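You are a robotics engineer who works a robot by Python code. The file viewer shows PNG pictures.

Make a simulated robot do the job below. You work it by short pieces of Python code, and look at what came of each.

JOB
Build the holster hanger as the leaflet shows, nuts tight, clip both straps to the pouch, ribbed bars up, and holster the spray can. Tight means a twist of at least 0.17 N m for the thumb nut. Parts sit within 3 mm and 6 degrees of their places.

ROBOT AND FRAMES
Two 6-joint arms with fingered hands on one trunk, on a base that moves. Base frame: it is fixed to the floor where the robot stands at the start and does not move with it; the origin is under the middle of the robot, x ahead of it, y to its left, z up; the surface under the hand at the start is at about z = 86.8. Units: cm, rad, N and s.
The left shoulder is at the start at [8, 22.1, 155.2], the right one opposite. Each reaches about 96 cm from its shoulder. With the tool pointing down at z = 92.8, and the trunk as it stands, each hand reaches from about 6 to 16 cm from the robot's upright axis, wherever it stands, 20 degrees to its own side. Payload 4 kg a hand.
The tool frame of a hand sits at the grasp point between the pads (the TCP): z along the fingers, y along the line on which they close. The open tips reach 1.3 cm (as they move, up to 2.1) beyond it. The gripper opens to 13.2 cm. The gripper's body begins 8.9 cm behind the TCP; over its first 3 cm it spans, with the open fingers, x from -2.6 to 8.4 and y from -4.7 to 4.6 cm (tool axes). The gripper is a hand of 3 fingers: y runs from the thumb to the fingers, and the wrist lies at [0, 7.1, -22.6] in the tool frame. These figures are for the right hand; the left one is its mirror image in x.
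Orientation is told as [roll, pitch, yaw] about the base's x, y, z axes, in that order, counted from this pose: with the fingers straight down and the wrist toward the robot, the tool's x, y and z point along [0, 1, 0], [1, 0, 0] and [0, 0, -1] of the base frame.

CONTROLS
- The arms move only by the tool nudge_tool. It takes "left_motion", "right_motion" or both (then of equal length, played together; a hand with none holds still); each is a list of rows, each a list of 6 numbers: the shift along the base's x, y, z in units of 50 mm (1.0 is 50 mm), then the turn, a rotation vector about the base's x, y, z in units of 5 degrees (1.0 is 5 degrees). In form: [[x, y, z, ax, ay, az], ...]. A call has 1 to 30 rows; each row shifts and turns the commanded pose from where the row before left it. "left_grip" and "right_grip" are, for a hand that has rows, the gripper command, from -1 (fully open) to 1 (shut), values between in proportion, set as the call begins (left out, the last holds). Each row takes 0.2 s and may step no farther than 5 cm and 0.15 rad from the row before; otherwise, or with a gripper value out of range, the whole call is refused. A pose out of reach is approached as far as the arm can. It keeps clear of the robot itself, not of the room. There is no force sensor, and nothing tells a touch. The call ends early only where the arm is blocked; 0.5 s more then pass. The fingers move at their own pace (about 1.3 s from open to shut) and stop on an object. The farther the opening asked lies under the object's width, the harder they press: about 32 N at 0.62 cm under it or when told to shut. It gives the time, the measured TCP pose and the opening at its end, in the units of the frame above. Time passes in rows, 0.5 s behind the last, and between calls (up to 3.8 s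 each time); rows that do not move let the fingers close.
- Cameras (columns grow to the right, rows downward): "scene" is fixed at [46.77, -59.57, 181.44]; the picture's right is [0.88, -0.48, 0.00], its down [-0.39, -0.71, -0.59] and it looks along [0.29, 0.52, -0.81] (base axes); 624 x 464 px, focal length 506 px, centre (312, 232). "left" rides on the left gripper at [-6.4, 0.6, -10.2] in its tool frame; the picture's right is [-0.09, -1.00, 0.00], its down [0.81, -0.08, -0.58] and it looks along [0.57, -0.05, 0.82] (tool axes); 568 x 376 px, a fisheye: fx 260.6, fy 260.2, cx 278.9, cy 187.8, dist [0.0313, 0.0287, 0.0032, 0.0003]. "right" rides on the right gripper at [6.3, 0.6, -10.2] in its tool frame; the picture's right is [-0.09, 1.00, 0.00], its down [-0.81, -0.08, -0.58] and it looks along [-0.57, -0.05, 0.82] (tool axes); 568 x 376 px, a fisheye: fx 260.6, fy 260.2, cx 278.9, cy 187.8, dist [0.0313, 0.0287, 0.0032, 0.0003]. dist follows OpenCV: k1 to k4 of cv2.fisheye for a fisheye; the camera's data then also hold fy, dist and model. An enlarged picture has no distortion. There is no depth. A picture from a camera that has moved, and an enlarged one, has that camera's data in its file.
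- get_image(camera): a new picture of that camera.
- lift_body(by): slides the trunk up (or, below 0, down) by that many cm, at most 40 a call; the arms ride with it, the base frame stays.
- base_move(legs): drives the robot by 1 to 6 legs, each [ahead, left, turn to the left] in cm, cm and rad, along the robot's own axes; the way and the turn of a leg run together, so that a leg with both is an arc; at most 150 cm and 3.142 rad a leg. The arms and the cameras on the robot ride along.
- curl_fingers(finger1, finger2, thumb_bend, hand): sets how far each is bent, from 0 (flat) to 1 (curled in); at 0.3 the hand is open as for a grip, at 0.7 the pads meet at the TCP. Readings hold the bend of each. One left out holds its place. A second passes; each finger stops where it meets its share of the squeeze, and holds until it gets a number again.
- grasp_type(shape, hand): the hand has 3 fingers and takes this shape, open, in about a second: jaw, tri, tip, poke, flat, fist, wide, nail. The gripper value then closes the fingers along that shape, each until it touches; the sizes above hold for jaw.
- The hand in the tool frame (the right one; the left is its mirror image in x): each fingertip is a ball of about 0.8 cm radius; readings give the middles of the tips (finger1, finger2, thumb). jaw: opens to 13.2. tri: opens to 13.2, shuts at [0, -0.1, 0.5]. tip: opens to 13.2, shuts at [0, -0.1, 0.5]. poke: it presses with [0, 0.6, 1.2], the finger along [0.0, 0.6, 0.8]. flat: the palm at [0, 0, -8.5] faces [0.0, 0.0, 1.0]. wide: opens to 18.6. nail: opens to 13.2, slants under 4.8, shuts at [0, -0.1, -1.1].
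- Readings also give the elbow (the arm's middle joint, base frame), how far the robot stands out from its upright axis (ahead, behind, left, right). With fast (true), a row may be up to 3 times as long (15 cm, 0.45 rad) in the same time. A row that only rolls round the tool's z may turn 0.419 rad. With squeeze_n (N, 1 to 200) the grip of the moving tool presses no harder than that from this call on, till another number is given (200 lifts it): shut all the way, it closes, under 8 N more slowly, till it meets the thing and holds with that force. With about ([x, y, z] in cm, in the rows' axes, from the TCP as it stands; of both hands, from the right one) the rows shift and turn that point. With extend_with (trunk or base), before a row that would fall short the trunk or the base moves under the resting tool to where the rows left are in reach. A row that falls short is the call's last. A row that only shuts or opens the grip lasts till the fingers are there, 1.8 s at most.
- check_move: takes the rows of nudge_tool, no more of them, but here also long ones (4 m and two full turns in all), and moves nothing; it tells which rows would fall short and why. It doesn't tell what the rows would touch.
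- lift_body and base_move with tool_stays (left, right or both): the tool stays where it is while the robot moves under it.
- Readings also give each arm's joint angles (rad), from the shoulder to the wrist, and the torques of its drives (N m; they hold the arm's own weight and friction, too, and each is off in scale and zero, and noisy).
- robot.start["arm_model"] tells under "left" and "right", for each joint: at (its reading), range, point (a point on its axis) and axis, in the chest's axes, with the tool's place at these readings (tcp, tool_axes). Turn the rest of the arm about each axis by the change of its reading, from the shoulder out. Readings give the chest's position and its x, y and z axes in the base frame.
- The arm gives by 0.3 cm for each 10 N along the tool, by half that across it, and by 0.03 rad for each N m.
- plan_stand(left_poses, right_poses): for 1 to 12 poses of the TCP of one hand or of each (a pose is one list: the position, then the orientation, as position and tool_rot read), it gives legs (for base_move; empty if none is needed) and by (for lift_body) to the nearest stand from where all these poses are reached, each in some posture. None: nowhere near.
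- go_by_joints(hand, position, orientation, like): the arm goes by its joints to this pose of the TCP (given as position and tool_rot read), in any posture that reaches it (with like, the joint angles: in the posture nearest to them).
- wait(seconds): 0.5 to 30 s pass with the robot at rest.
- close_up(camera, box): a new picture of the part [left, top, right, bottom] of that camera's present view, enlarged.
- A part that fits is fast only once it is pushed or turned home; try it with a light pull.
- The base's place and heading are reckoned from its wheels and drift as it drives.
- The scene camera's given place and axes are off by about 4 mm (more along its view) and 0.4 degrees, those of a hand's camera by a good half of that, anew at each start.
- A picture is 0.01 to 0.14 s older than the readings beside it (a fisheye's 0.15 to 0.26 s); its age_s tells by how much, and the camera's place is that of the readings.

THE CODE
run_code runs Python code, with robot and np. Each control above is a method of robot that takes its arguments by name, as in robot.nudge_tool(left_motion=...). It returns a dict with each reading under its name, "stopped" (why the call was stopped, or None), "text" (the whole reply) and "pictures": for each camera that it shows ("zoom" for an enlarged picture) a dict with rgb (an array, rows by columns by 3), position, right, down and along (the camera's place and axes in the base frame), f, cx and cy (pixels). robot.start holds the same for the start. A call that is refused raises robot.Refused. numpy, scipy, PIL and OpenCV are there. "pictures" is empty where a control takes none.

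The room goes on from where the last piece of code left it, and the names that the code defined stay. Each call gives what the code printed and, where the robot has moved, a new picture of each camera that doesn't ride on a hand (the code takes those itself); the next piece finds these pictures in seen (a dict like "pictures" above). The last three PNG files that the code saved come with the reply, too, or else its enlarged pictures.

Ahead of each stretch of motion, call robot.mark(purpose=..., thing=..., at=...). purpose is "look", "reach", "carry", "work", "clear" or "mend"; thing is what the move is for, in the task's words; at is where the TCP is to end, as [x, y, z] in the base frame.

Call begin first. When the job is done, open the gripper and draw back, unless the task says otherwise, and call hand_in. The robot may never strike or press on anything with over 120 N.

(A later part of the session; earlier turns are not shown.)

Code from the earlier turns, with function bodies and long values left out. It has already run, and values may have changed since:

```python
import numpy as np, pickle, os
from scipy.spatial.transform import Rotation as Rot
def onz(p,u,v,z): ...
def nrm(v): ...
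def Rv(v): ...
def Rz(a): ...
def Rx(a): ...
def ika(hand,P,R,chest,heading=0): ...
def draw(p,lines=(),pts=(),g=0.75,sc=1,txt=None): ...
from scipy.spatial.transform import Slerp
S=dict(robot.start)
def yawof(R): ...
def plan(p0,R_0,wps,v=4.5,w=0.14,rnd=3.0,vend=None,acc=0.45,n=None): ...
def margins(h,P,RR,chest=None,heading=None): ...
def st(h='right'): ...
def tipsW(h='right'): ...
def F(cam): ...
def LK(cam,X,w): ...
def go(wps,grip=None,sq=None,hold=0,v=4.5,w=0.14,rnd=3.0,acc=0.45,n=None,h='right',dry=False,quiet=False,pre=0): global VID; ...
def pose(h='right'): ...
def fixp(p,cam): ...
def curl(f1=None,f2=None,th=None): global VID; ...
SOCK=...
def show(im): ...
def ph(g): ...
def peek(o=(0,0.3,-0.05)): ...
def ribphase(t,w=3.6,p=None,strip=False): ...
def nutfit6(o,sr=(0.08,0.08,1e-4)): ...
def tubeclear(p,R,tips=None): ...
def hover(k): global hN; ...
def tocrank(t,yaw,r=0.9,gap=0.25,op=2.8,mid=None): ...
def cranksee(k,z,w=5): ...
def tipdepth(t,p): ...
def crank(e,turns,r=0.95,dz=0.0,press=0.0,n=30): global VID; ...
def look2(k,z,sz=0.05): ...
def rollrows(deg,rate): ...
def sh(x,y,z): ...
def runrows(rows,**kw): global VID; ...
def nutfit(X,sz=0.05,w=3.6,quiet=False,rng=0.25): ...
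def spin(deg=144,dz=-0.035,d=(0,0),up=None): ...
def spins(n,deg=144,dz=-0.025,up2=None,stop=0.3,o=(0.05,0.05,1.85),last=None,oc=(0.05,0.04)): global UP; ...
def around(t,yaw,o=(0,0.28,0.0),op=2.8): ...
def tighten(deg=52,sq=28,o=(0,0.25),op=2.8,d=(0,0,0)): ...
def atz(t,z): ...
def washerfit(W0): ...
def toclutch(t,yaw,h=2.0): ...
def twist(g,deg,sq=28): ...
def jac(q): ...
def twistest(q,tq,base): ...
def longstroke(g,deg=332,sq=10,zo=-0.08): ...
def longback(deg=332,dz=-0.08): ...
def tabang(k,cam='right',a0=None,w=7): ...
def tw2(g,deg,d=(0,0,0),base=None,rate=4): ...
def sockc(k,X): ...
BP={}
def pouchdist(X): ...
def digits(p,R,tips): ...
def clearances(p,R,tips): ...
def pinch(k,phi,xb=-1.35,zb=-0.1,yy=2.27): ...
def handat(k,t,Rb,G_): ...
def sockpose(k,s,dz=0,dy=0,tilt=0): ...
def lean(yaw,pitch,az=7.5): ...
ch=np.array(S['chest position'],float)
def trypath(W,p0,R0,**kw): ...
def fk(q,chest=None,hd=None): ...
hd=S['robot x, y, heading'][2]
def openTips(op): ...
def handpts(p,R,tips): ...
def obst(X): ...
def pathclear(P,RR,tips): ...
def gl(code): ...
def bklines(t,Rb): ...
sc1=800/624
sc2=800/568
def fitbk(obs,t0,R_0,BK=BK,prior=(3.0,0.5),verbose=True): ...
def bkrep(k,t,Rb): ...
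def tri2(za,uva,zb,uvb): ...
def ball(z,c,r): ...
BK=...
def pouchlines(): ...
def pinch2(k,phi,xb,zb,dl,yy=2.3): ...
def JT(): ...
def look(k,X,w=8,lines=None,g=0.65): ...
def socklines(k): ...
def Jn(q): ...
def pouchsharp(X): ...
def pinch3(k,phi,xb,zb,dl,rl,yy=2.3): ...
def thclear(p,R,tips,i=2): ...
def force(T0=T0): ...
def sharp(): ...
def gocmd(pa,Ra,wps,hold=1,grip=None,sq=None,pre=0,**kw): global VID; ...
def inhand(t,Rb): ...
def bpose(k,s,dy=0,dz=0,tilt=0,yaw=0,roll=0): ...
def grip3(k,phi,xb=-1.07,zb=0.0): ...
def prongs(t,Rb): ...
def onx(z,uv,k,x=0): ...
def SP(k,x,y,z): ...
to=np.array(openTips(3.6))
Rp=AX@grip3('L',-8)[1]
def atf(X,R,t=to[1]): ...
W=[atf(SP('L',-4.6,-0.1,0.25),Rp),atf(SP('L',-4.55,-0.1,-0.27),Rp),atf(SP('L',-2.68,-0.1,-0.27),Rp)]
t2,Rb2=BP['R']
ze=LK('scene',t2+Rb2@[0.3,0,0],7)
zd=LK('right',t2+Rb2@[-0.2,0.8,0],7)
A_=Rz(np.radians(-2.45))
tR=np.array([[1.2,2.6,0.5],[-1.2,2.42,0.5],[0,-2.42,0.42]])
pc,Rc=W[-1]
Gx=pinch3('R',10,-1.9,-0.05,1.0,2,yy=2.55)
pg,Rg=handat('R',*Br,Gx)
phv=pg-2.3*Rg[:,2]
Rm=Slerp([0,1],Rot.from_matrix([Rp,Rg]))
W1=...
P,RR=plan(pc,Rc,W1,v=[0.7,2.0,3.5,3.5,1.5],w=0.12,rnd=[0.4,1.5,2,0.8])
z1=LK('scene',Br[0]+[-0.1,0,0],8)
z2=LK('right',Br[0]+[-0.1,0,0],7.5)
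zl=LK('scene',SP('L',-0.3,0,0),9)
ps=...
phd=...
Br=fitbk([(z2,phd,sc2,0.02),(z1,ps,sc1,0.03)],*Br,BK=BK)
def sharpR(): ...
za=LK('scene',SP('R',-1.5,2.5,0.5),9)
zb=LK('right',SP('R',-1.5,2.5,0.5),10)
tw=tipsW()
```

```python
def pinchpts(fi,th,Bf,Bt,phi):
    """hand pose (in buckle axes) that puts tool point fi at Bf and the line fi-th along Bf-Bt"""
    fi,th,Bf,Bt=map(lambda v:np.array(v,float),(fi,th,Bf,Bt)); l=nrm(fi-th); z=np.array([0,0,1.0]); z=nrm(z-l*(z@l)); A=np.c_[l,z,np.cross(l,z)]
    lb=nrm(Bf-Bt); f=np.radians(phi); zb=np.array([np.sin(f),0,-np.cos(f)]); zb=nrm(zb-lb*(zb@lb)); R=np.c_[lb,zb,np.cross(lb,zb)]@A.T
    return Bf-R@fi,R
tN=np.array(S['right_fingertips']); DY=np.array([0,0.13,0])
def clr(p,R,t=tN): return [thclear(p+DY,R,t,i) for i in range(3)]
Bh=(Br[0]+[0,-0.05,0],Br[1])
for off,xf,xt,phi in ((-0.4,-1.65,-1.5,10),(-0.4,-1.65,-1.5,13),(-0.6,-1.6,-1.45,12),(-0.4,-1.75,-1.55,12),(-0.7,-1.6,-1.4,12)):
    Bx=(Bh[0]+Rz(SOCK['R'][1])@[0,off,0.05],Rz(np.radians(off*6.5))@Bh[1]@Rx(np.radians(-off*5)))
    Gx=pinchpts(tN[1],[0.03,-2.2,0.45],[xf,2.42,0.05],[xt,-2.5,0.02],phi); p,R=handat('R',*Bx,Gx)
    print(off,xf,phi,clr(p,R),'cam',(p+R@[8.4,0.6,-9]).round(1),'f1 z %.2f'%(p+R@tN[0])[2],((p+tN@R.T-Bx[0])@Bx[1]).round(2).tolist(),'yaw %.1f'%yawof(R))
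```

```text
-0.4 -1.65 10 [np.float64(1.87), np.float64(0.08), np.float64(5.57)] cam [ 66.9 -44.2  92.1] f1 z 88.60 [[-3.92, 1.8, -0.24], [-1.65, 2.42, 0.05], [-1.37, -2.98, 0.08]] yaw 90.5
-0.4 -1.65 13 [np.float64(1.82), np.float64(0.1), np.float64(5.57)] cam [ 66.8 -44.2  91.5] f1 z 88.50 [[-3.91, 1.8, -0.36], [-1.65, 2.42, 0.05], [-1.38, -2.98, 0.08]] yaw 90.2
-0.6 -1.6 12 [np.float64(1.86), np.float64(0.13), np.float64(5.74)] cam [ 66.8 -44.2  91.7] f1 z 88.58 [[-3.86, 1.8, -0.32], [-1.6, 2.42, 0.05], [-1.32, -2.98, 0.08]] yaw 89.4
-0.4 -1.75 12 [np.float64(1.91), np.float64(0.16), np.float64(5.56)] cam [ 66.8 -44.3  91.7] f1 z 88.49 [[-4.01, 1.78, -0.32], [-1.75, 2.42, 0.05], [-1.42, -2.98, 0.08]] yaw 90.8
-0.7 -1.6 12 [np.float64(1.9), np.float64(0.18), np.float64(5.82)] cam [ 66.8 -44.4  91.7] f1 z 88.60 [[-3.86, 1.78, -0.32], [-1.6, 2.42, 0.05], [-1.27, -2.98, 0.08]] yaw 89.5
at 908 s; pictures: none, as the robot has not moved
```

```python
curl(f1=0.535); tN=np.array(S['right_fingertips'])
off=-0.55; Bx=(Bh[0]+Rz(SOCK['R'][1])@[0,off,0.05],Rz(np.radians(off*6.5))@Bh[1]@Rx(np.radians(-off*5)))
Gx=pinchpts(tN[1],[0.03,-2.2,0.45],[-1.62,2.42,0.05],[-1.47,-2.5,0.02],11); pg,Rg=handat('R',*Bx,Gx)
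pA=Bh[0]+Bh[1]@[-2.05,2.5,0.12]-Rg@tN[1]
print(pA,clr(pA,Rg,tN),pg,clr(pg,Rg,tN))
robot.mark(purpose='reach',thing='strap buckle',at=pg.tolist())
T0=JT(); go([(pA,Rg),(pg,Rg)],v=[0.8,0.3],w=0.05,rnd=0.25,hold=1); st(); print(JT(),(force(T0)[0]@Rz(SOCK['R'][1])).round(1))
z1=LK('scene',Br[0]+[-0.5,-0.3,0],8); z2=LK('right',Br[0]+[-0.5,-0.3,0],7.5)
show([draw(z1,g=0.6),draw(z2,g=0.55)])
```

```text
t=908.4 [ 77.576 -44.279  91.561] rpy [-36.73   5.84  90.76] open 4.87 tips [[1.14, 3.59, 0.55], [-1.17, 2.57, 0.64], [0.03, -2.7, 0.39]] bend [0.53, 0.59, 0.6] chest [14.65, 10.87, 153.38]
[ 78.619 -44.477  89.722] [np.float64(1.88), np.float64(0.14), np.float64(5.19)] [ 79.006 -45.111  90.011] [np.float64(1.5), np.float64(0.12), np.float64(5.7)]
rows 8 margin 0.84 can 31.2 every row is in reach
t=910.2 at [ 79.063 -44.991  89.844] err [ 0.058  0.121 -0.167] rot err [-0.22 -0.25  0.05] yaw 89.8 open 4.87 chest z 153.38
t=910.2 [ 79.063 -44.991  89.844] rpy [-37.99   6.65  89.84] open 4.87 tips [[1.14, 3.59, 0.55], [-1.17, 2.57, 0.64], [0.03, -2.7, 0.39]] bend [0.53, 0.59, 0.6] chest [14.65, 10.86, 153.38]
[-0.02 14.82 -0.47  7.04  0.03  0.9   0.04] [-1.7 -0.2 -0.5]
at 910 s; pictures: scene, p7.png
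```

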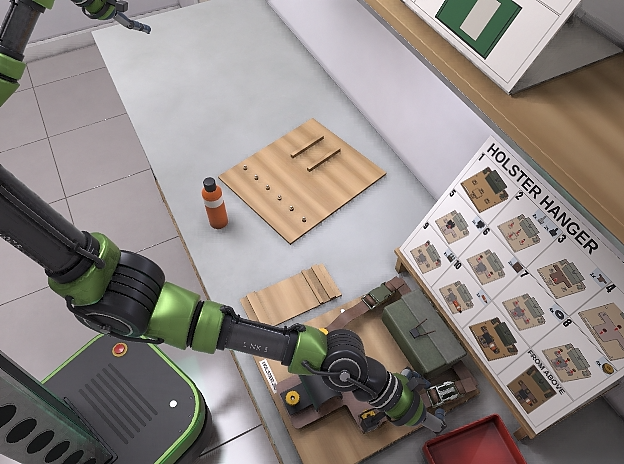

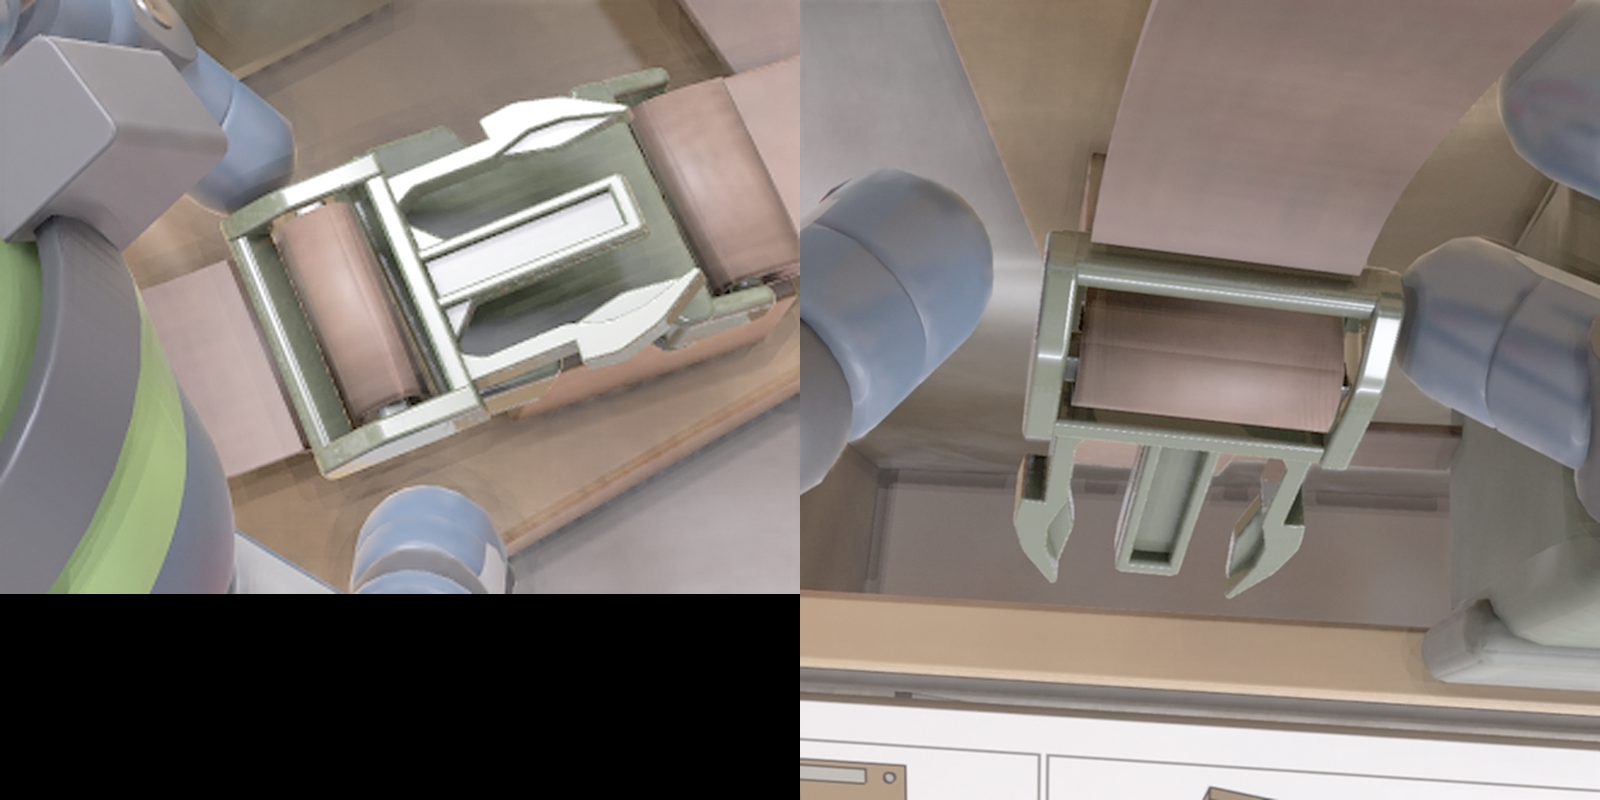

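```python
ps={'shL':(372,155),'shR':(478,402),'tpL':(626,107),'tpR':(695,268),'baL':(481,121),'baR':(588,360),'reL':(222,222),'reR':(324,470)}
phd={'shL':(545,470),'shR':(223,437),'tpL':(427,598),'tpR':(255,582),'baL':(504,526),'baR':(217,500),'reL':(601,286),'reR':(246,246)}
def fitoff(z2,phd,z1,ps,B0,off=(0.02,0.13,0.03),**kw):
    zz=dict(z1); zz['position']=np.array(z1['position'])-off
    return fitbk([(z2,phd,sc2,0.02),(zz,ps,sc1,0.025)],*B0,BK=BK,**kw)
Br=fitoff(z2,phd,z1,ps,Bx); bkrep('R',*Br)
p,R=pose(); print(((tipsW()-Br[0])@Br[1]).round(2),'thumb closed',((p+R@[0.03,-2.15,0.47]-Br[0])@Br[1]).round(2), clr(p,R,tN))
tw=tipsW(); show([draw(z,bklines(*Br)[:3]+[ball(z,c,r) for c,r in zip(tw[1:],(0.8,0.88))],g=0.6) for z in (z1,z2)])
```

```text
res [-0.7 -3.3 -2.4 -1.9 -0.5 -0.4 -6.   0.8 -0.1 -1.7 -1.8 -1.1 -0.1  1.9 -1.1  1.5 -0.4 -4.2  0.6  0.4 -1.4 -4.2  1.4 -1.  -2.5 -4.3 -2.9 -0.6 -0.2 -1.5  0.5
  1.4]
R shoulder rel. slot [-0.01 -0.37  1.1 ] roll -0.2 tilt 25.3 yaw -1.9 tips [array([2.83, 0.58, 2.42]), array([ 2.75, -1.52,  2.43])]
[[-4.13  2.83 -0.61]
 [-1.68  2.45 -0.16]
 [-1.44 -2.95 -0.21]] thumb closed [-1.57 -2.42 -0.28] [np.float64(1.43), np.float64(0.01), np.float64(5.56)]
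at 910 s; pictures: p8.png
```

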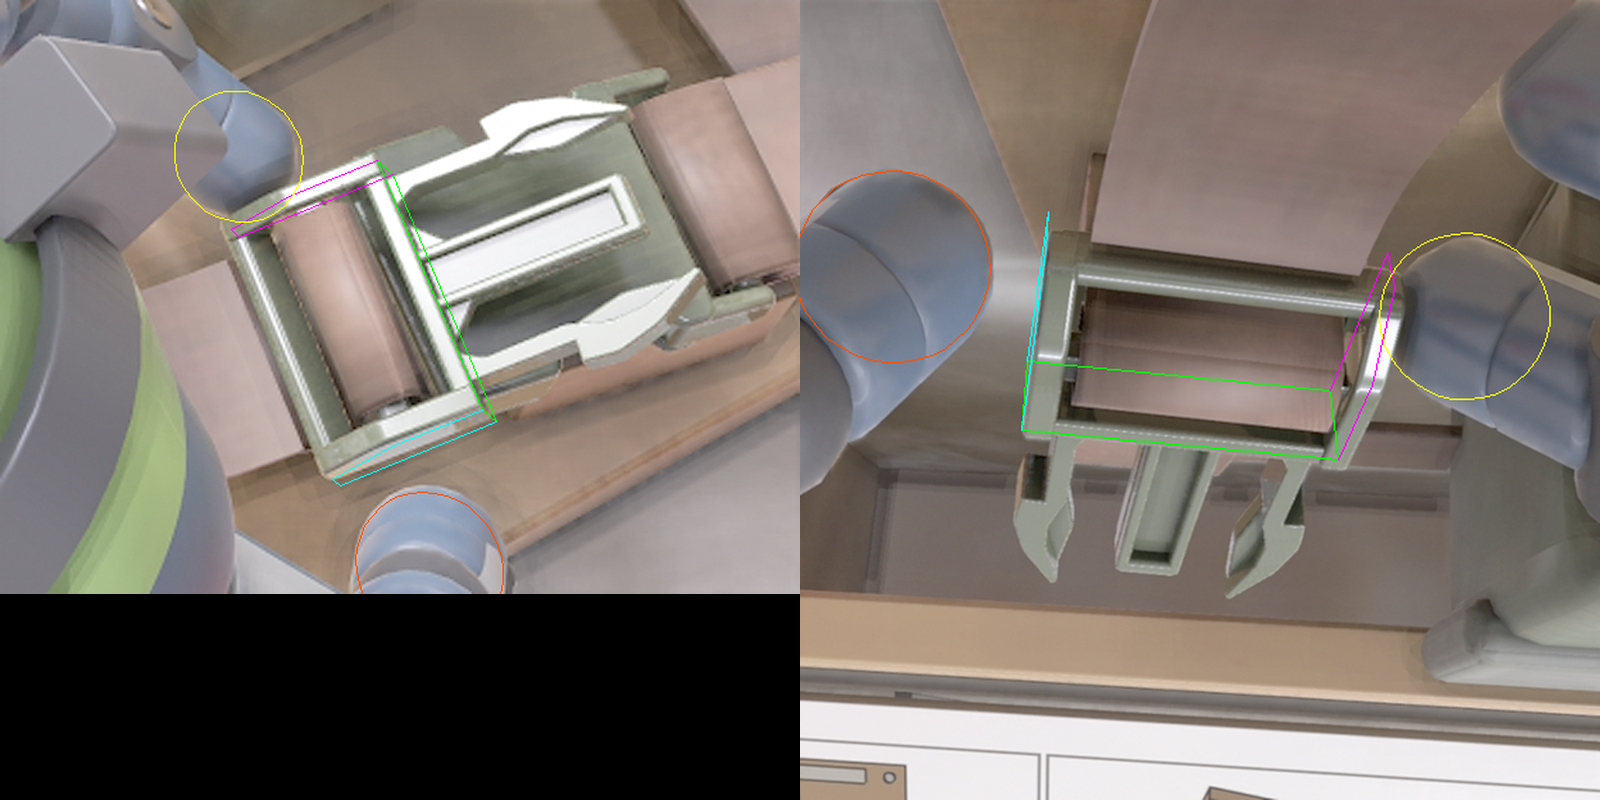

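```python
p,R=pose(); Rb=Br[1]; f2=tipsW()[1]
Rn=Rv(Rb[:,0]*np.radians(-1.8))@R; pn=f2+Rb@[0.03,-0.1,0.18]-Rn@tN[1]
print(clr(pn,Rn,tN),((pn+Rn@[0.03,-2.15,0.47]-Br[0])@Rb).round(2))
go([(pn,Rn)],n=2,hold=1); st()
z1=LK('scene',Br[0]+[-0.5,-0.3,0],8); z2=LK('right',Br[0]+[-0.5,-0.3,0],7.5)
show([draw(z1,g=0.6),draw(z2,g=0.55)])
```

```text
[np.float64(1.51), np.float64(0.1), np.float64(5.66)] [-1.54 -2.52  0.05]
rows 3 margin 0.86 can 31.2 every row is in reach
t=911.0 at [ 78.928 -45.165  90.172] err [-0.029 -0.112  0.072] rot err [ 0.13 -0.09 -0.03] yaw 89.0 open 4.87 chest z 153.38
t=911.0 [ 78.928 -45.165  90.172] rpy [-37.7    8.14  89.04] open 4.87 tips [[1.14, 3.59, 0.55], [-1.17, 2.57, 0.64], [0.03, -2.7, 0.39]] bend [0.53, 0.59, 0.6] chest [14.66, 10.89, 153.38]
at 911 s; pictures: scene, p9.png
```

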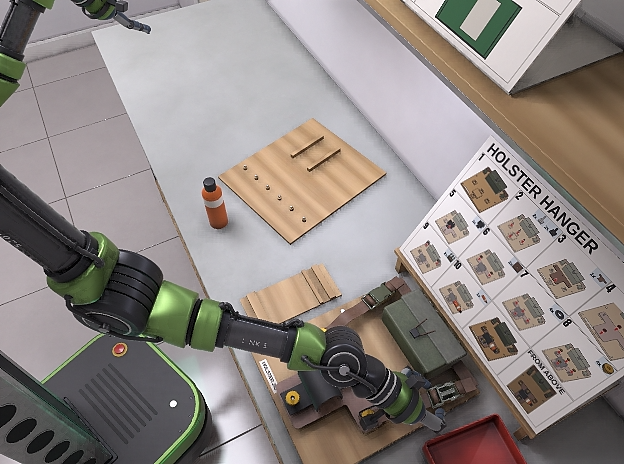

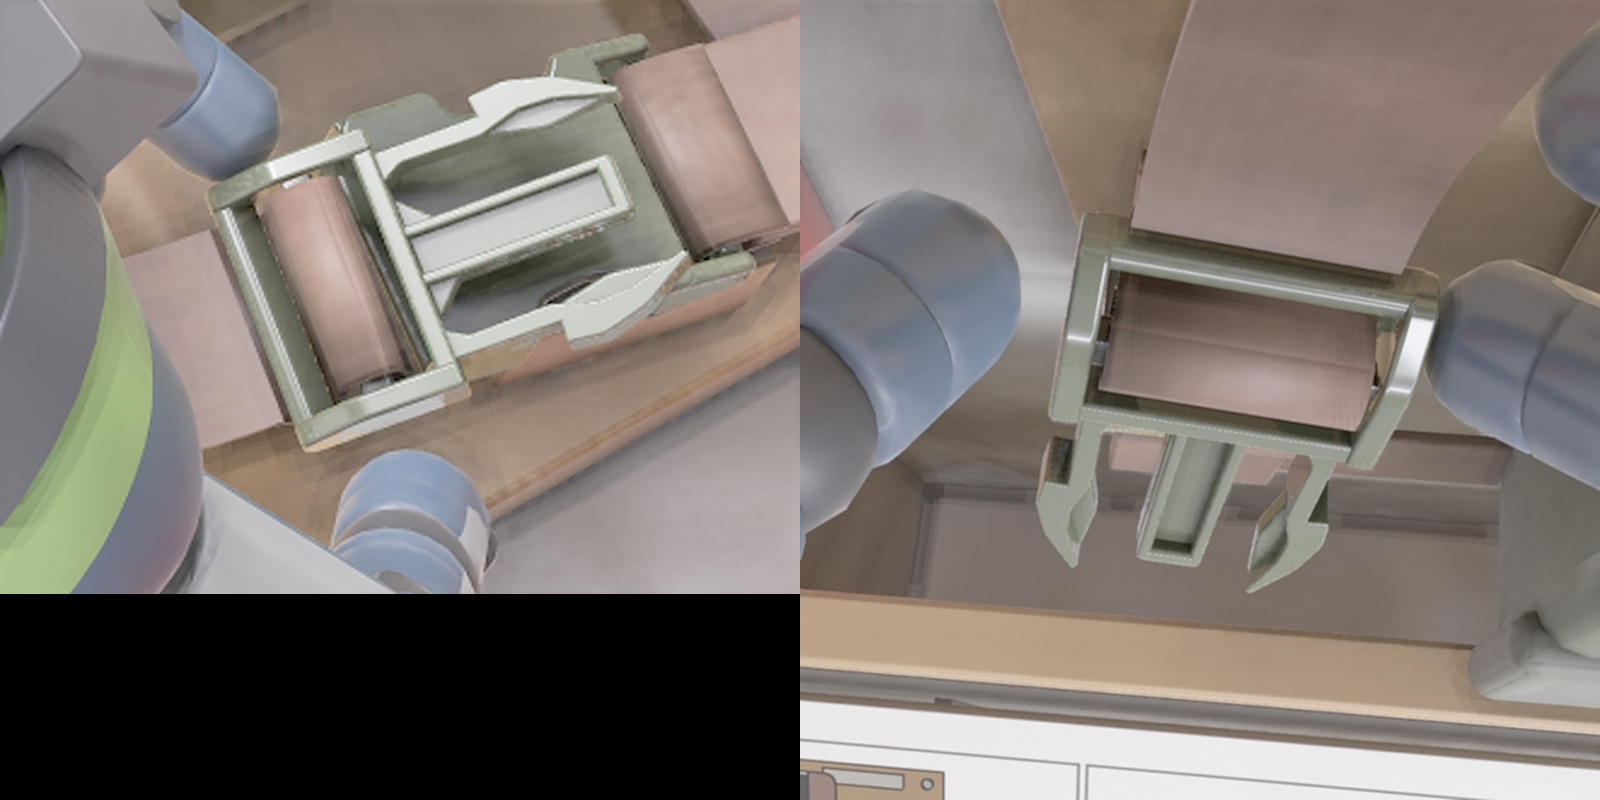

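```python
ps={'shL':(358,130),'shR':(462,380),'tpL':(616,90),'tpR':(686,252),'baL':(470,99),'baR':(574,340),'reL':(208,192),'reR':(304,440)}
phd={'shL':(572,470),'shR':(251,420),'tpL':(448,592),'tpR':(275,567),'baL':(527,525),'baR':(241,480),'reL':(638,288),'reR':(281,228)}
for off_ in ((0.02,0.13,0.03),(0.0,0.08,0.02)):
    Bn=fitoff(z2,phd,z1,ps,Br,off=off_); bkrep('R',*Bn)
    p,R=pose(); print(((tipsW()-Bn[0])@Bn[1]).round(2),'thumb closed',((p+R@[0.03,-2.15,0.47]-Bn[0])@Bn[1]).round(2), clr(p,R,tN))
for k in ps:
    X1,X2=tri2(z1,np.array(ps[k])/sc1,z2,np.array(phd[k])/sc2); print(k,np.round((X2-Bn[0])@Bn[1]-BK[k],2),np.round(X2-X1,2))
```

```text
res [ 1.4 -2.5  0.3 -1.7  2.1  0.8 -2.   1.3  3.  -1.2  1.8  0.9  1.1  2.8  2.   2.7  2.4 -1.8  1.2  3.2  0.7 -1.4  0.7  2.6 -0.6 -1.6 -2.6  3.1  0.6  0.6  1.3
  5.4]
R shoulder rel. slot [ 0.01 -0.56  1.05] roll 1.4 tilt 23.8 yaw -3.7 tips [array([2.9 , 0.3 , 2.32]), array([ 2.79, -1.79,  2.28])]
[[-4.14  2.67 -0.46]
 [-1.69  2.38  0.08]
 [-1.31 -3.01  0.27]] thumb closed [-1.45 -2.48  0.17] [np.float64(1.55), np.float64(0.17), np.float64(5.78)]
res [ 2.5 -2.3  1.6 -1.2  3.2  1.1 -0.9  1.7  4.1 -0.9  3.   1.4  2.2  3.1  3.3  3.2  2.9 -0.5  1.6  4.5  1.2 -0.1  1.2  3.9 -0.  -0.3 -2.2  4.3  1.1  1.8  1.6
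  6.6]
R shoulder rel. slot [ 0.02 -0.54  1.05] roll 1.3 tilt 23.8 yaw -3.7 tips [array([2.91, 0.33, 2.33]), array([ 2.79, -1.77,  2.28])]
[[-4.15  2.64 -0.45]
 [-1.7   2.35  0.08]
 [-1.31 -3.04  0.27]] thumb closed [-1.45 -2.51  0.17] [np.float64(1.55), np.float64(0.17), np.float64(5.78)]
shL [-0.05 -0.07  0.1 ] [-0.01 -0.14 -0.03]
shR [-0.02 -0.03  0.05] [-0.06 -0.19 -0.05]
tpL [-0.03 -0.07  0.  ] [-0.02 -0.15 -0.03]
tpR [-0.01  0.01 -0.03] [-0.04 -0.15 -0.04]
baL [ 0.01 -0.08  0.03] [-0.01 -0.15 -0.03]
baR [ 0.04 -0.06 -0.05] [-0.06 -0.21 -0.05]
reL [ 0.   -0.04 -0.08] [-0.   -0.18 -0.03]
reR [-0.04 -0.07 -0.03] [-0.1  -0.28 -0.08]
at 911 s; pictures: none, as the robot has not moved
```

```python
Br=Bn; T0=JT()
curl(th=0.667); print(JT(),(force(T0)[0]@Rz(SOCK['R'][1])).round(1)); tt=np.array(S['right_fingertips']); print('separation',np.linalg.norm(tt[1]-tt[2]))
z1=LK('scene',Br[0]+[-0.5,-0.1,0],8); z2=LK('right',Br[0]+[-0.5,-0.1,0],7.5)
show([draw(z1,g=0.6),draw(z2,g=0.55)])
```

```text
t=912.5 [ 78.883 -45.18   90.134] rpy [-37.7    8.14  89.04] open 3.72 tips [[1.14, 3.59, 0.55], [-1.19, 2.82, 0.63], [0.02, -1.53, 0.34]] bend [0.53, 0.58, 0.66] chest [14.63, 10.85, 153.38]
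[-0.1  13.87 -0.81  7.84  0.1   0.92  0.02] [ 0.5 -1.2 -1.9]
separation 4.52445576837701
at 913 s; pictures: scene, p10.png
```

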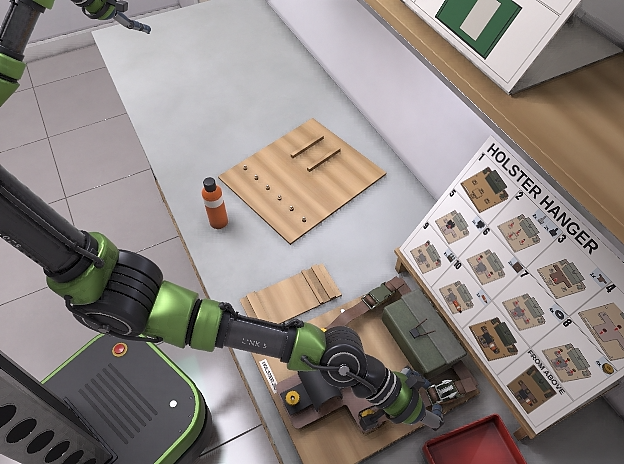

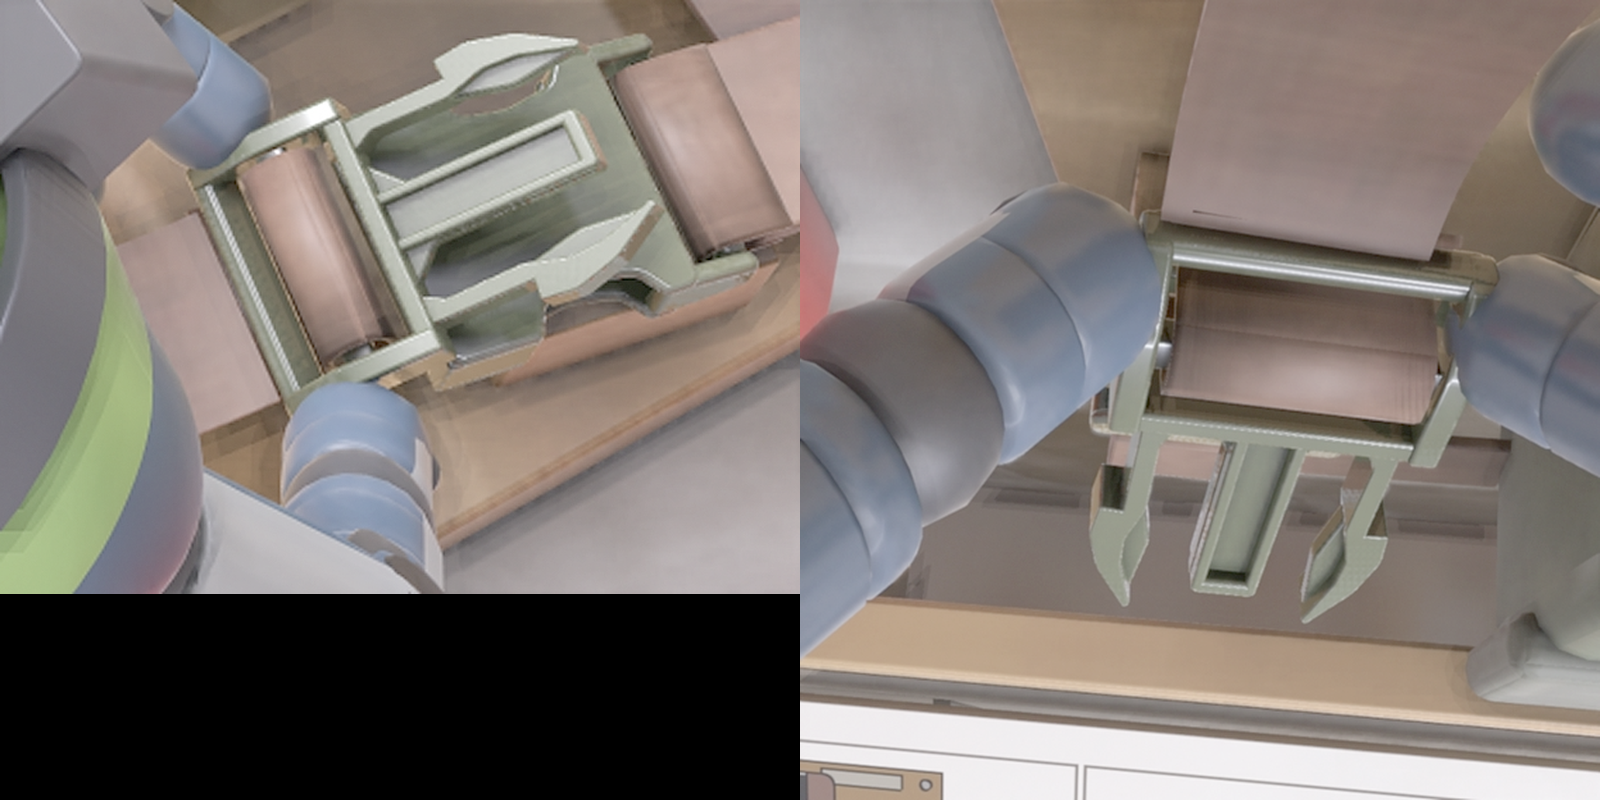

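```python
ps={'shL':(330,99),'shR':(445,333),'tpL':(577,40),'tpR':(652,202),'baL':(436,64),'baR':(548,296),'reL':(188,178)}
phd={'shL':(636,467),'shR':(311,430),'tpL':(504,622),'tpR':(324,604),'baL':(587,538),'baR':(292,508),'reL':(698,275)}
Br=fitoff(z2,phd,z1,ps,Br,off=(0.02,0.15,0.03)); bkrep('R',*Br); print(((tipsW()-Br[0])@Br[1]).round(2))
GH=inhand(*Br); tN=np.array(S['right_fingertips'])
W=[handat('R',*bpose('R',*a_),GH) for a_ in ((-1.7,-0.15,0.98,18,-0.5,0),(-3.5,-0.12,0.62,6,0,0),(-3.5,-0.12,0.0,0,0,0))]
for p,R in W: print(p,clr(p,R,tN),clearances(p,R,tN))
print([(s,clr(*handat('R',*bpose('R',s,-0.12),GH),tN)[1]) for s in (-1,-0.6,-0.3,0)])
```

```text
res [-3.9 -1.2 -4.6  0.3  1.3 -0.8 -0.9  0.2 -0.2 -1.7  1.1 -0.9 -5.7  1.  -0.1 -4.2 -2.6  5.7 -0.  -2.5  0.4 -0.9 -1.6 -5.5 -3.5  0.4 -0.1 -5.8]
R shoulder rel. slot [-0.1  -0.03  1.06] roll -1.0 tilt 29.5 yaw -0.9 tips [array([2.62, 0.97, 2.57]), array([ 2.57, -1.12,  2.6 ])]
[[-4.    2.3  -0.08]
 [-1.56  2.15  0.21]
 [-1.66 -2.38  0.3 ]]
[ 77.254 -44.969  90.472] [np.float64(3.52), np.float64(1.51), np.float64(5.2)] pouch [np.float64(3.61), np.float64(1.77), np.float64(5.55)] board 1.02 cam z 94.7
[ 75.546 -44.581  90.565] [np.float64(5.5), np.float64(3.2), np.float64(6.02)] pouch [np.float64(5.52), np.float64(3.33), np.float64(6.37)] board 1.47 cam z 97.1
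[ 75.601 -44.593  90.166] [np.float64(5.53), np.float64(3.19), np.float64(6.01)] pouch [np.float64(5.55), np.float64(3.31), np.float64(6.36)] board 1.27 cam z 97.7
[(-1, np.float64(0.85)), (-0.6, np.float64(0.49)), (-0.3, np.float64(0.2)), (0, np.float64(-0.08))]
at 913 s; pictures: none, as the robot has not moved
```

```python
robot.mark(purpose='carry',thing='strap buckle',at=W[-1][0].tolist())
go(W,v=0.65,w=0.085,rnd=[0.5,0.25],hold=1); st(); print(JT()); tt=np.array(S['right_fingertips']); print('separation',np.linalg.norm(tt[1]-tt[2]))
Bx=bpose('R',-3.5,-0.12)
z2=LK('right',SP('R',-2.4,0,0),7); z1=LK('scene',SP('R',-2.6,-0.3,0),8)
show([draw(z1,g=0.55),draw(z2,g=0.5),draw(z1,bklines(*Bx)[:3]+prongs(*Bx)+socklines('R'),g=0.55),draw(z2,bklines(*Bx)[:3]+prongs(*Bx)+socklines('R'),g=0.5)])
```

```text
rows 10 margin 0.86 can 31.3 every row is in reach
t=915.0 at [ 75.583 -44.552  90.274] err [-0.018  0.041  0.107] rot err [-0.05 -0.03  0.  ] yaw 92.3 open 3.59 chest z 153.38
t=915.0 [ 75.583 -44.552  90.274] rpy [-9.22  0.06 92.42] open 3.59 tips [[1.14, 3.59, 0.55], [-1.16, 3.04, 0.57], [-0.01, -1.4, 0.29]] bend [0.53, 0.56, 0.66] chest [14.71, 10.85, 153.38]
[ 0.49 16.5   0.19  7.19 -0.21  0.3  -0.17]
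separation 4.595051686325192
at 915 s; pictures: scene, p11.png
```

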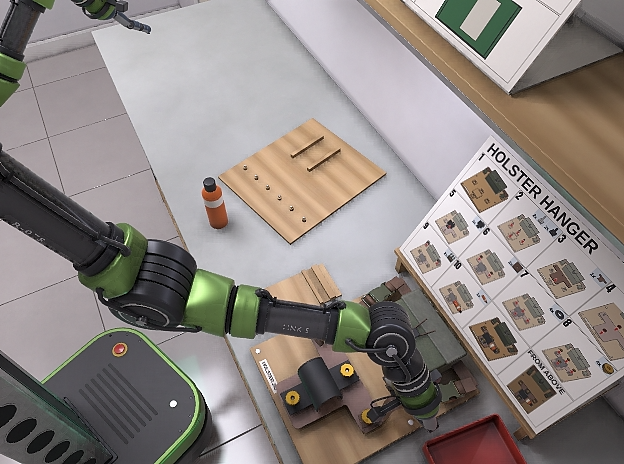

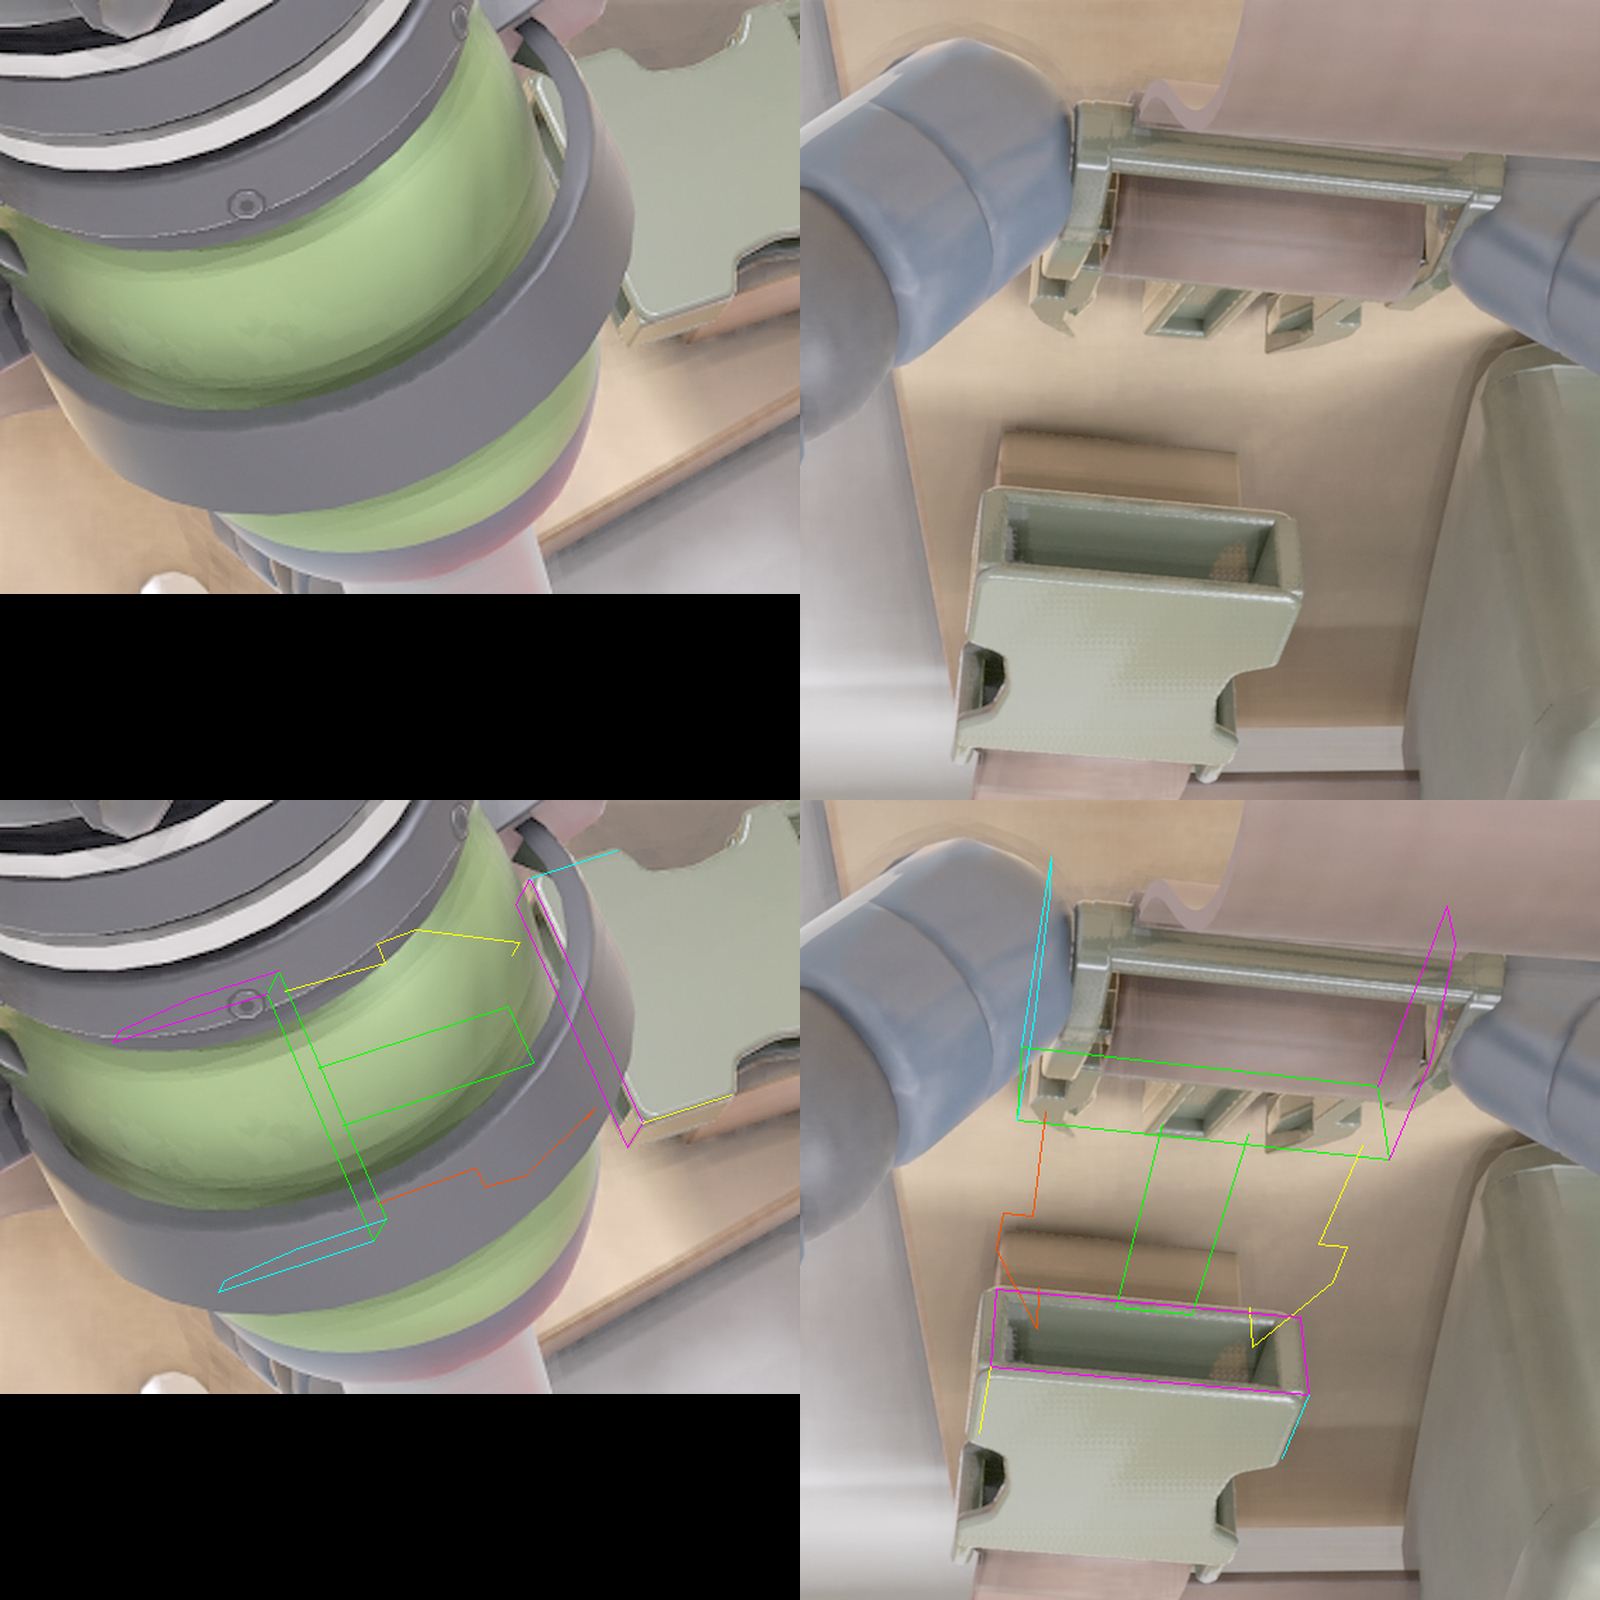

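```python
z2=LK('right',SP('R',-4.2,0.2,-0.4),5.2)
show([draw(z2,g=0.5),draw(fixp(F('right'),'right'),g=0.6)]); show(draw(LK('scene',SP('R',-7,0,0),16),g=0.6,sc=1.4))
print([(sockc('R',t)+[0,0,0.475]).round(2) for t in tipsW()])
```

```text
[array([-7.52,  2.22,  0.02]), array([-5.18,  2.26,  0.37]), array([-5.19, -2.33,  0.47])]
at 915 s; pictures: p0.png, p1.png
```

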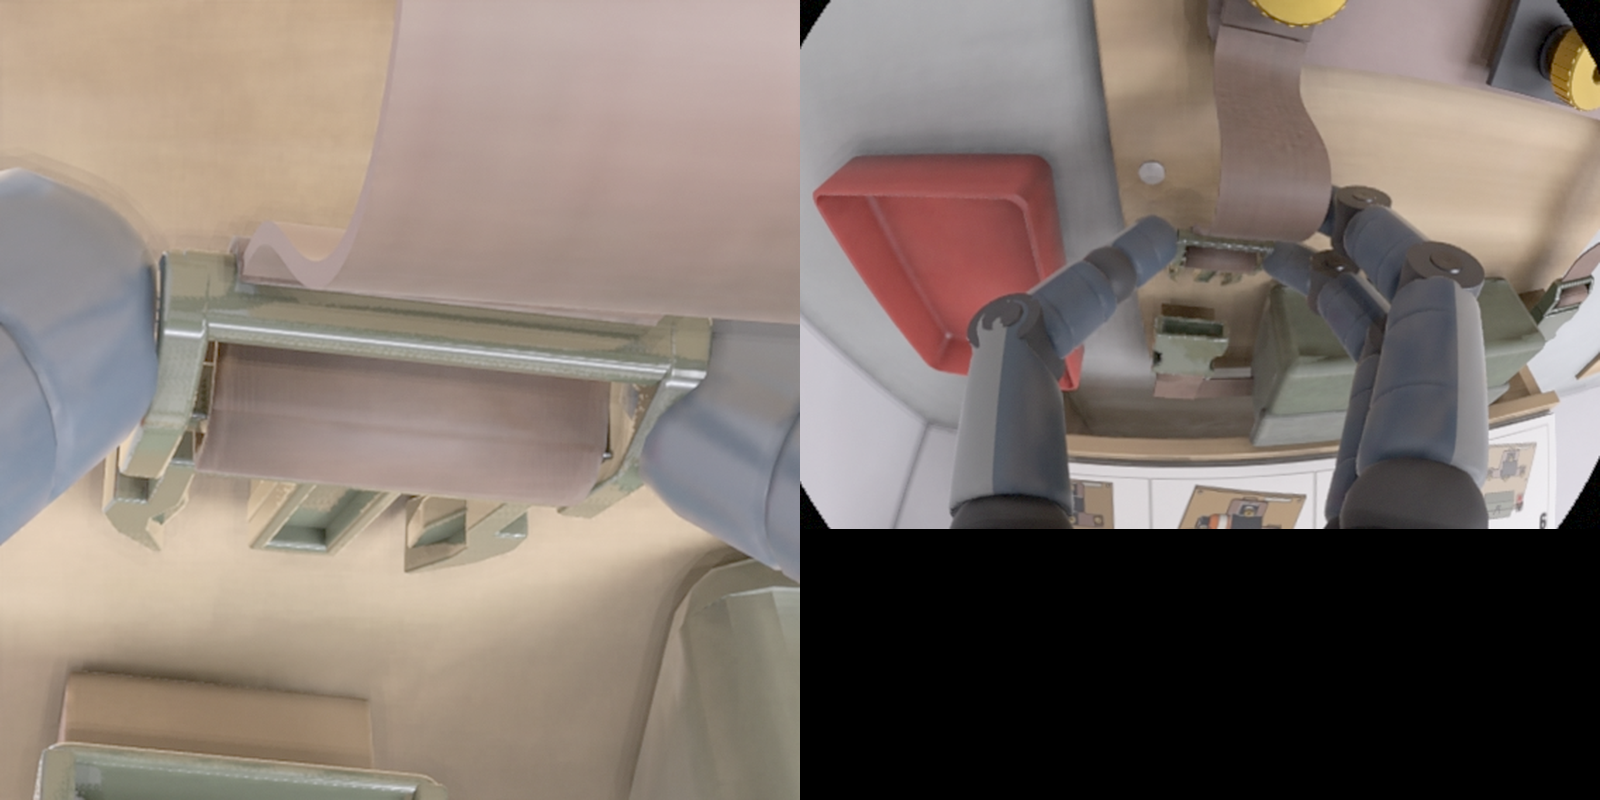

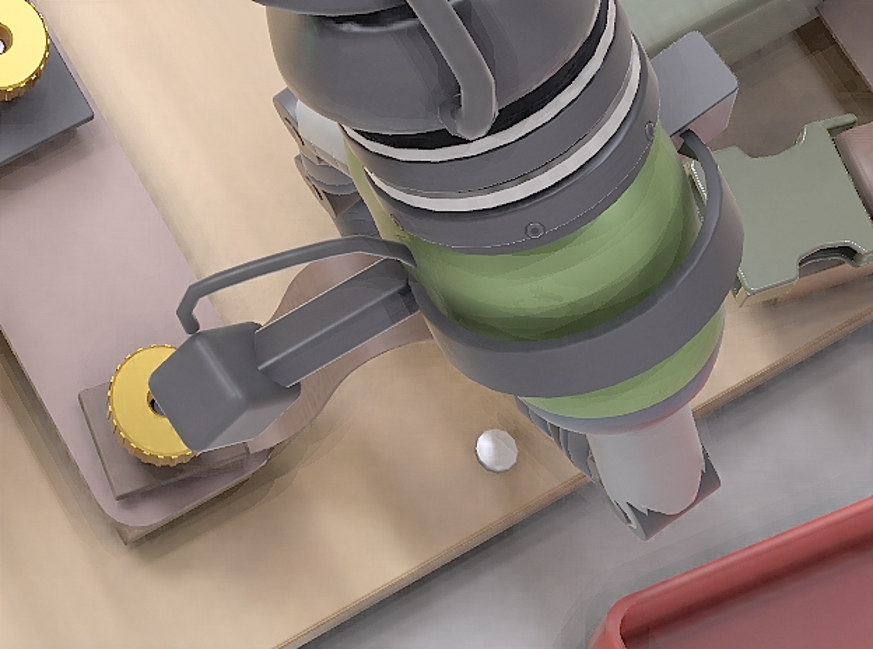

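```python
phd={'shL':(575,517),'shR':(120,473),'tpL':(405,571),'tpR':(162,552),'baL':(526,535),'baR':(104,502),'reL':(711,340),'reR':(160,280)}
Bn=fitbk([(z2,phd,sc2,0.02)],*bpose('R',-3.7,0,-0.7,-27),BK=BK); bkrep('R',*Bn); print(((tipsW()-Bn[0])@Bn[1]).round(2))
for n_,uv in (('tpL',(405,571)),('tpR',(162,552))): print(n_,[ (sockc('R',onz(z2,*(np.array(uv)/sc2),zz))).round(2) for zz in (87.75,)])
show([draw(z2,bklines(*Bn)[:3]+prongs(*Bn),g=0.5)])
```

```text
res [ 5.4 -3.3 -0.9 -2.9  1.2  2.6 -4.4  1.3  0.1 -0.5  1.8 -2.1 -3.1  2.  -0.   3. ]
R shoulder rel. slot [-3.79  0.07 -0.61] roll -1.5 tilt -28.0 yaw -0.6 tips [array([-1.05,  1.09, -2.09]), array([-1.05, -1.01, -2.04])]
[[-3.62  2.14 -1.15]
 [-1.72  2.17  0.26]
 [-1.72 -2.42  0.24]]
tpL [array([-1.1 ,  1.06, -2.25])]
tpR [array([-1.03, -0.96, -2.25])]
at 915 s; pictures: p2.png
```

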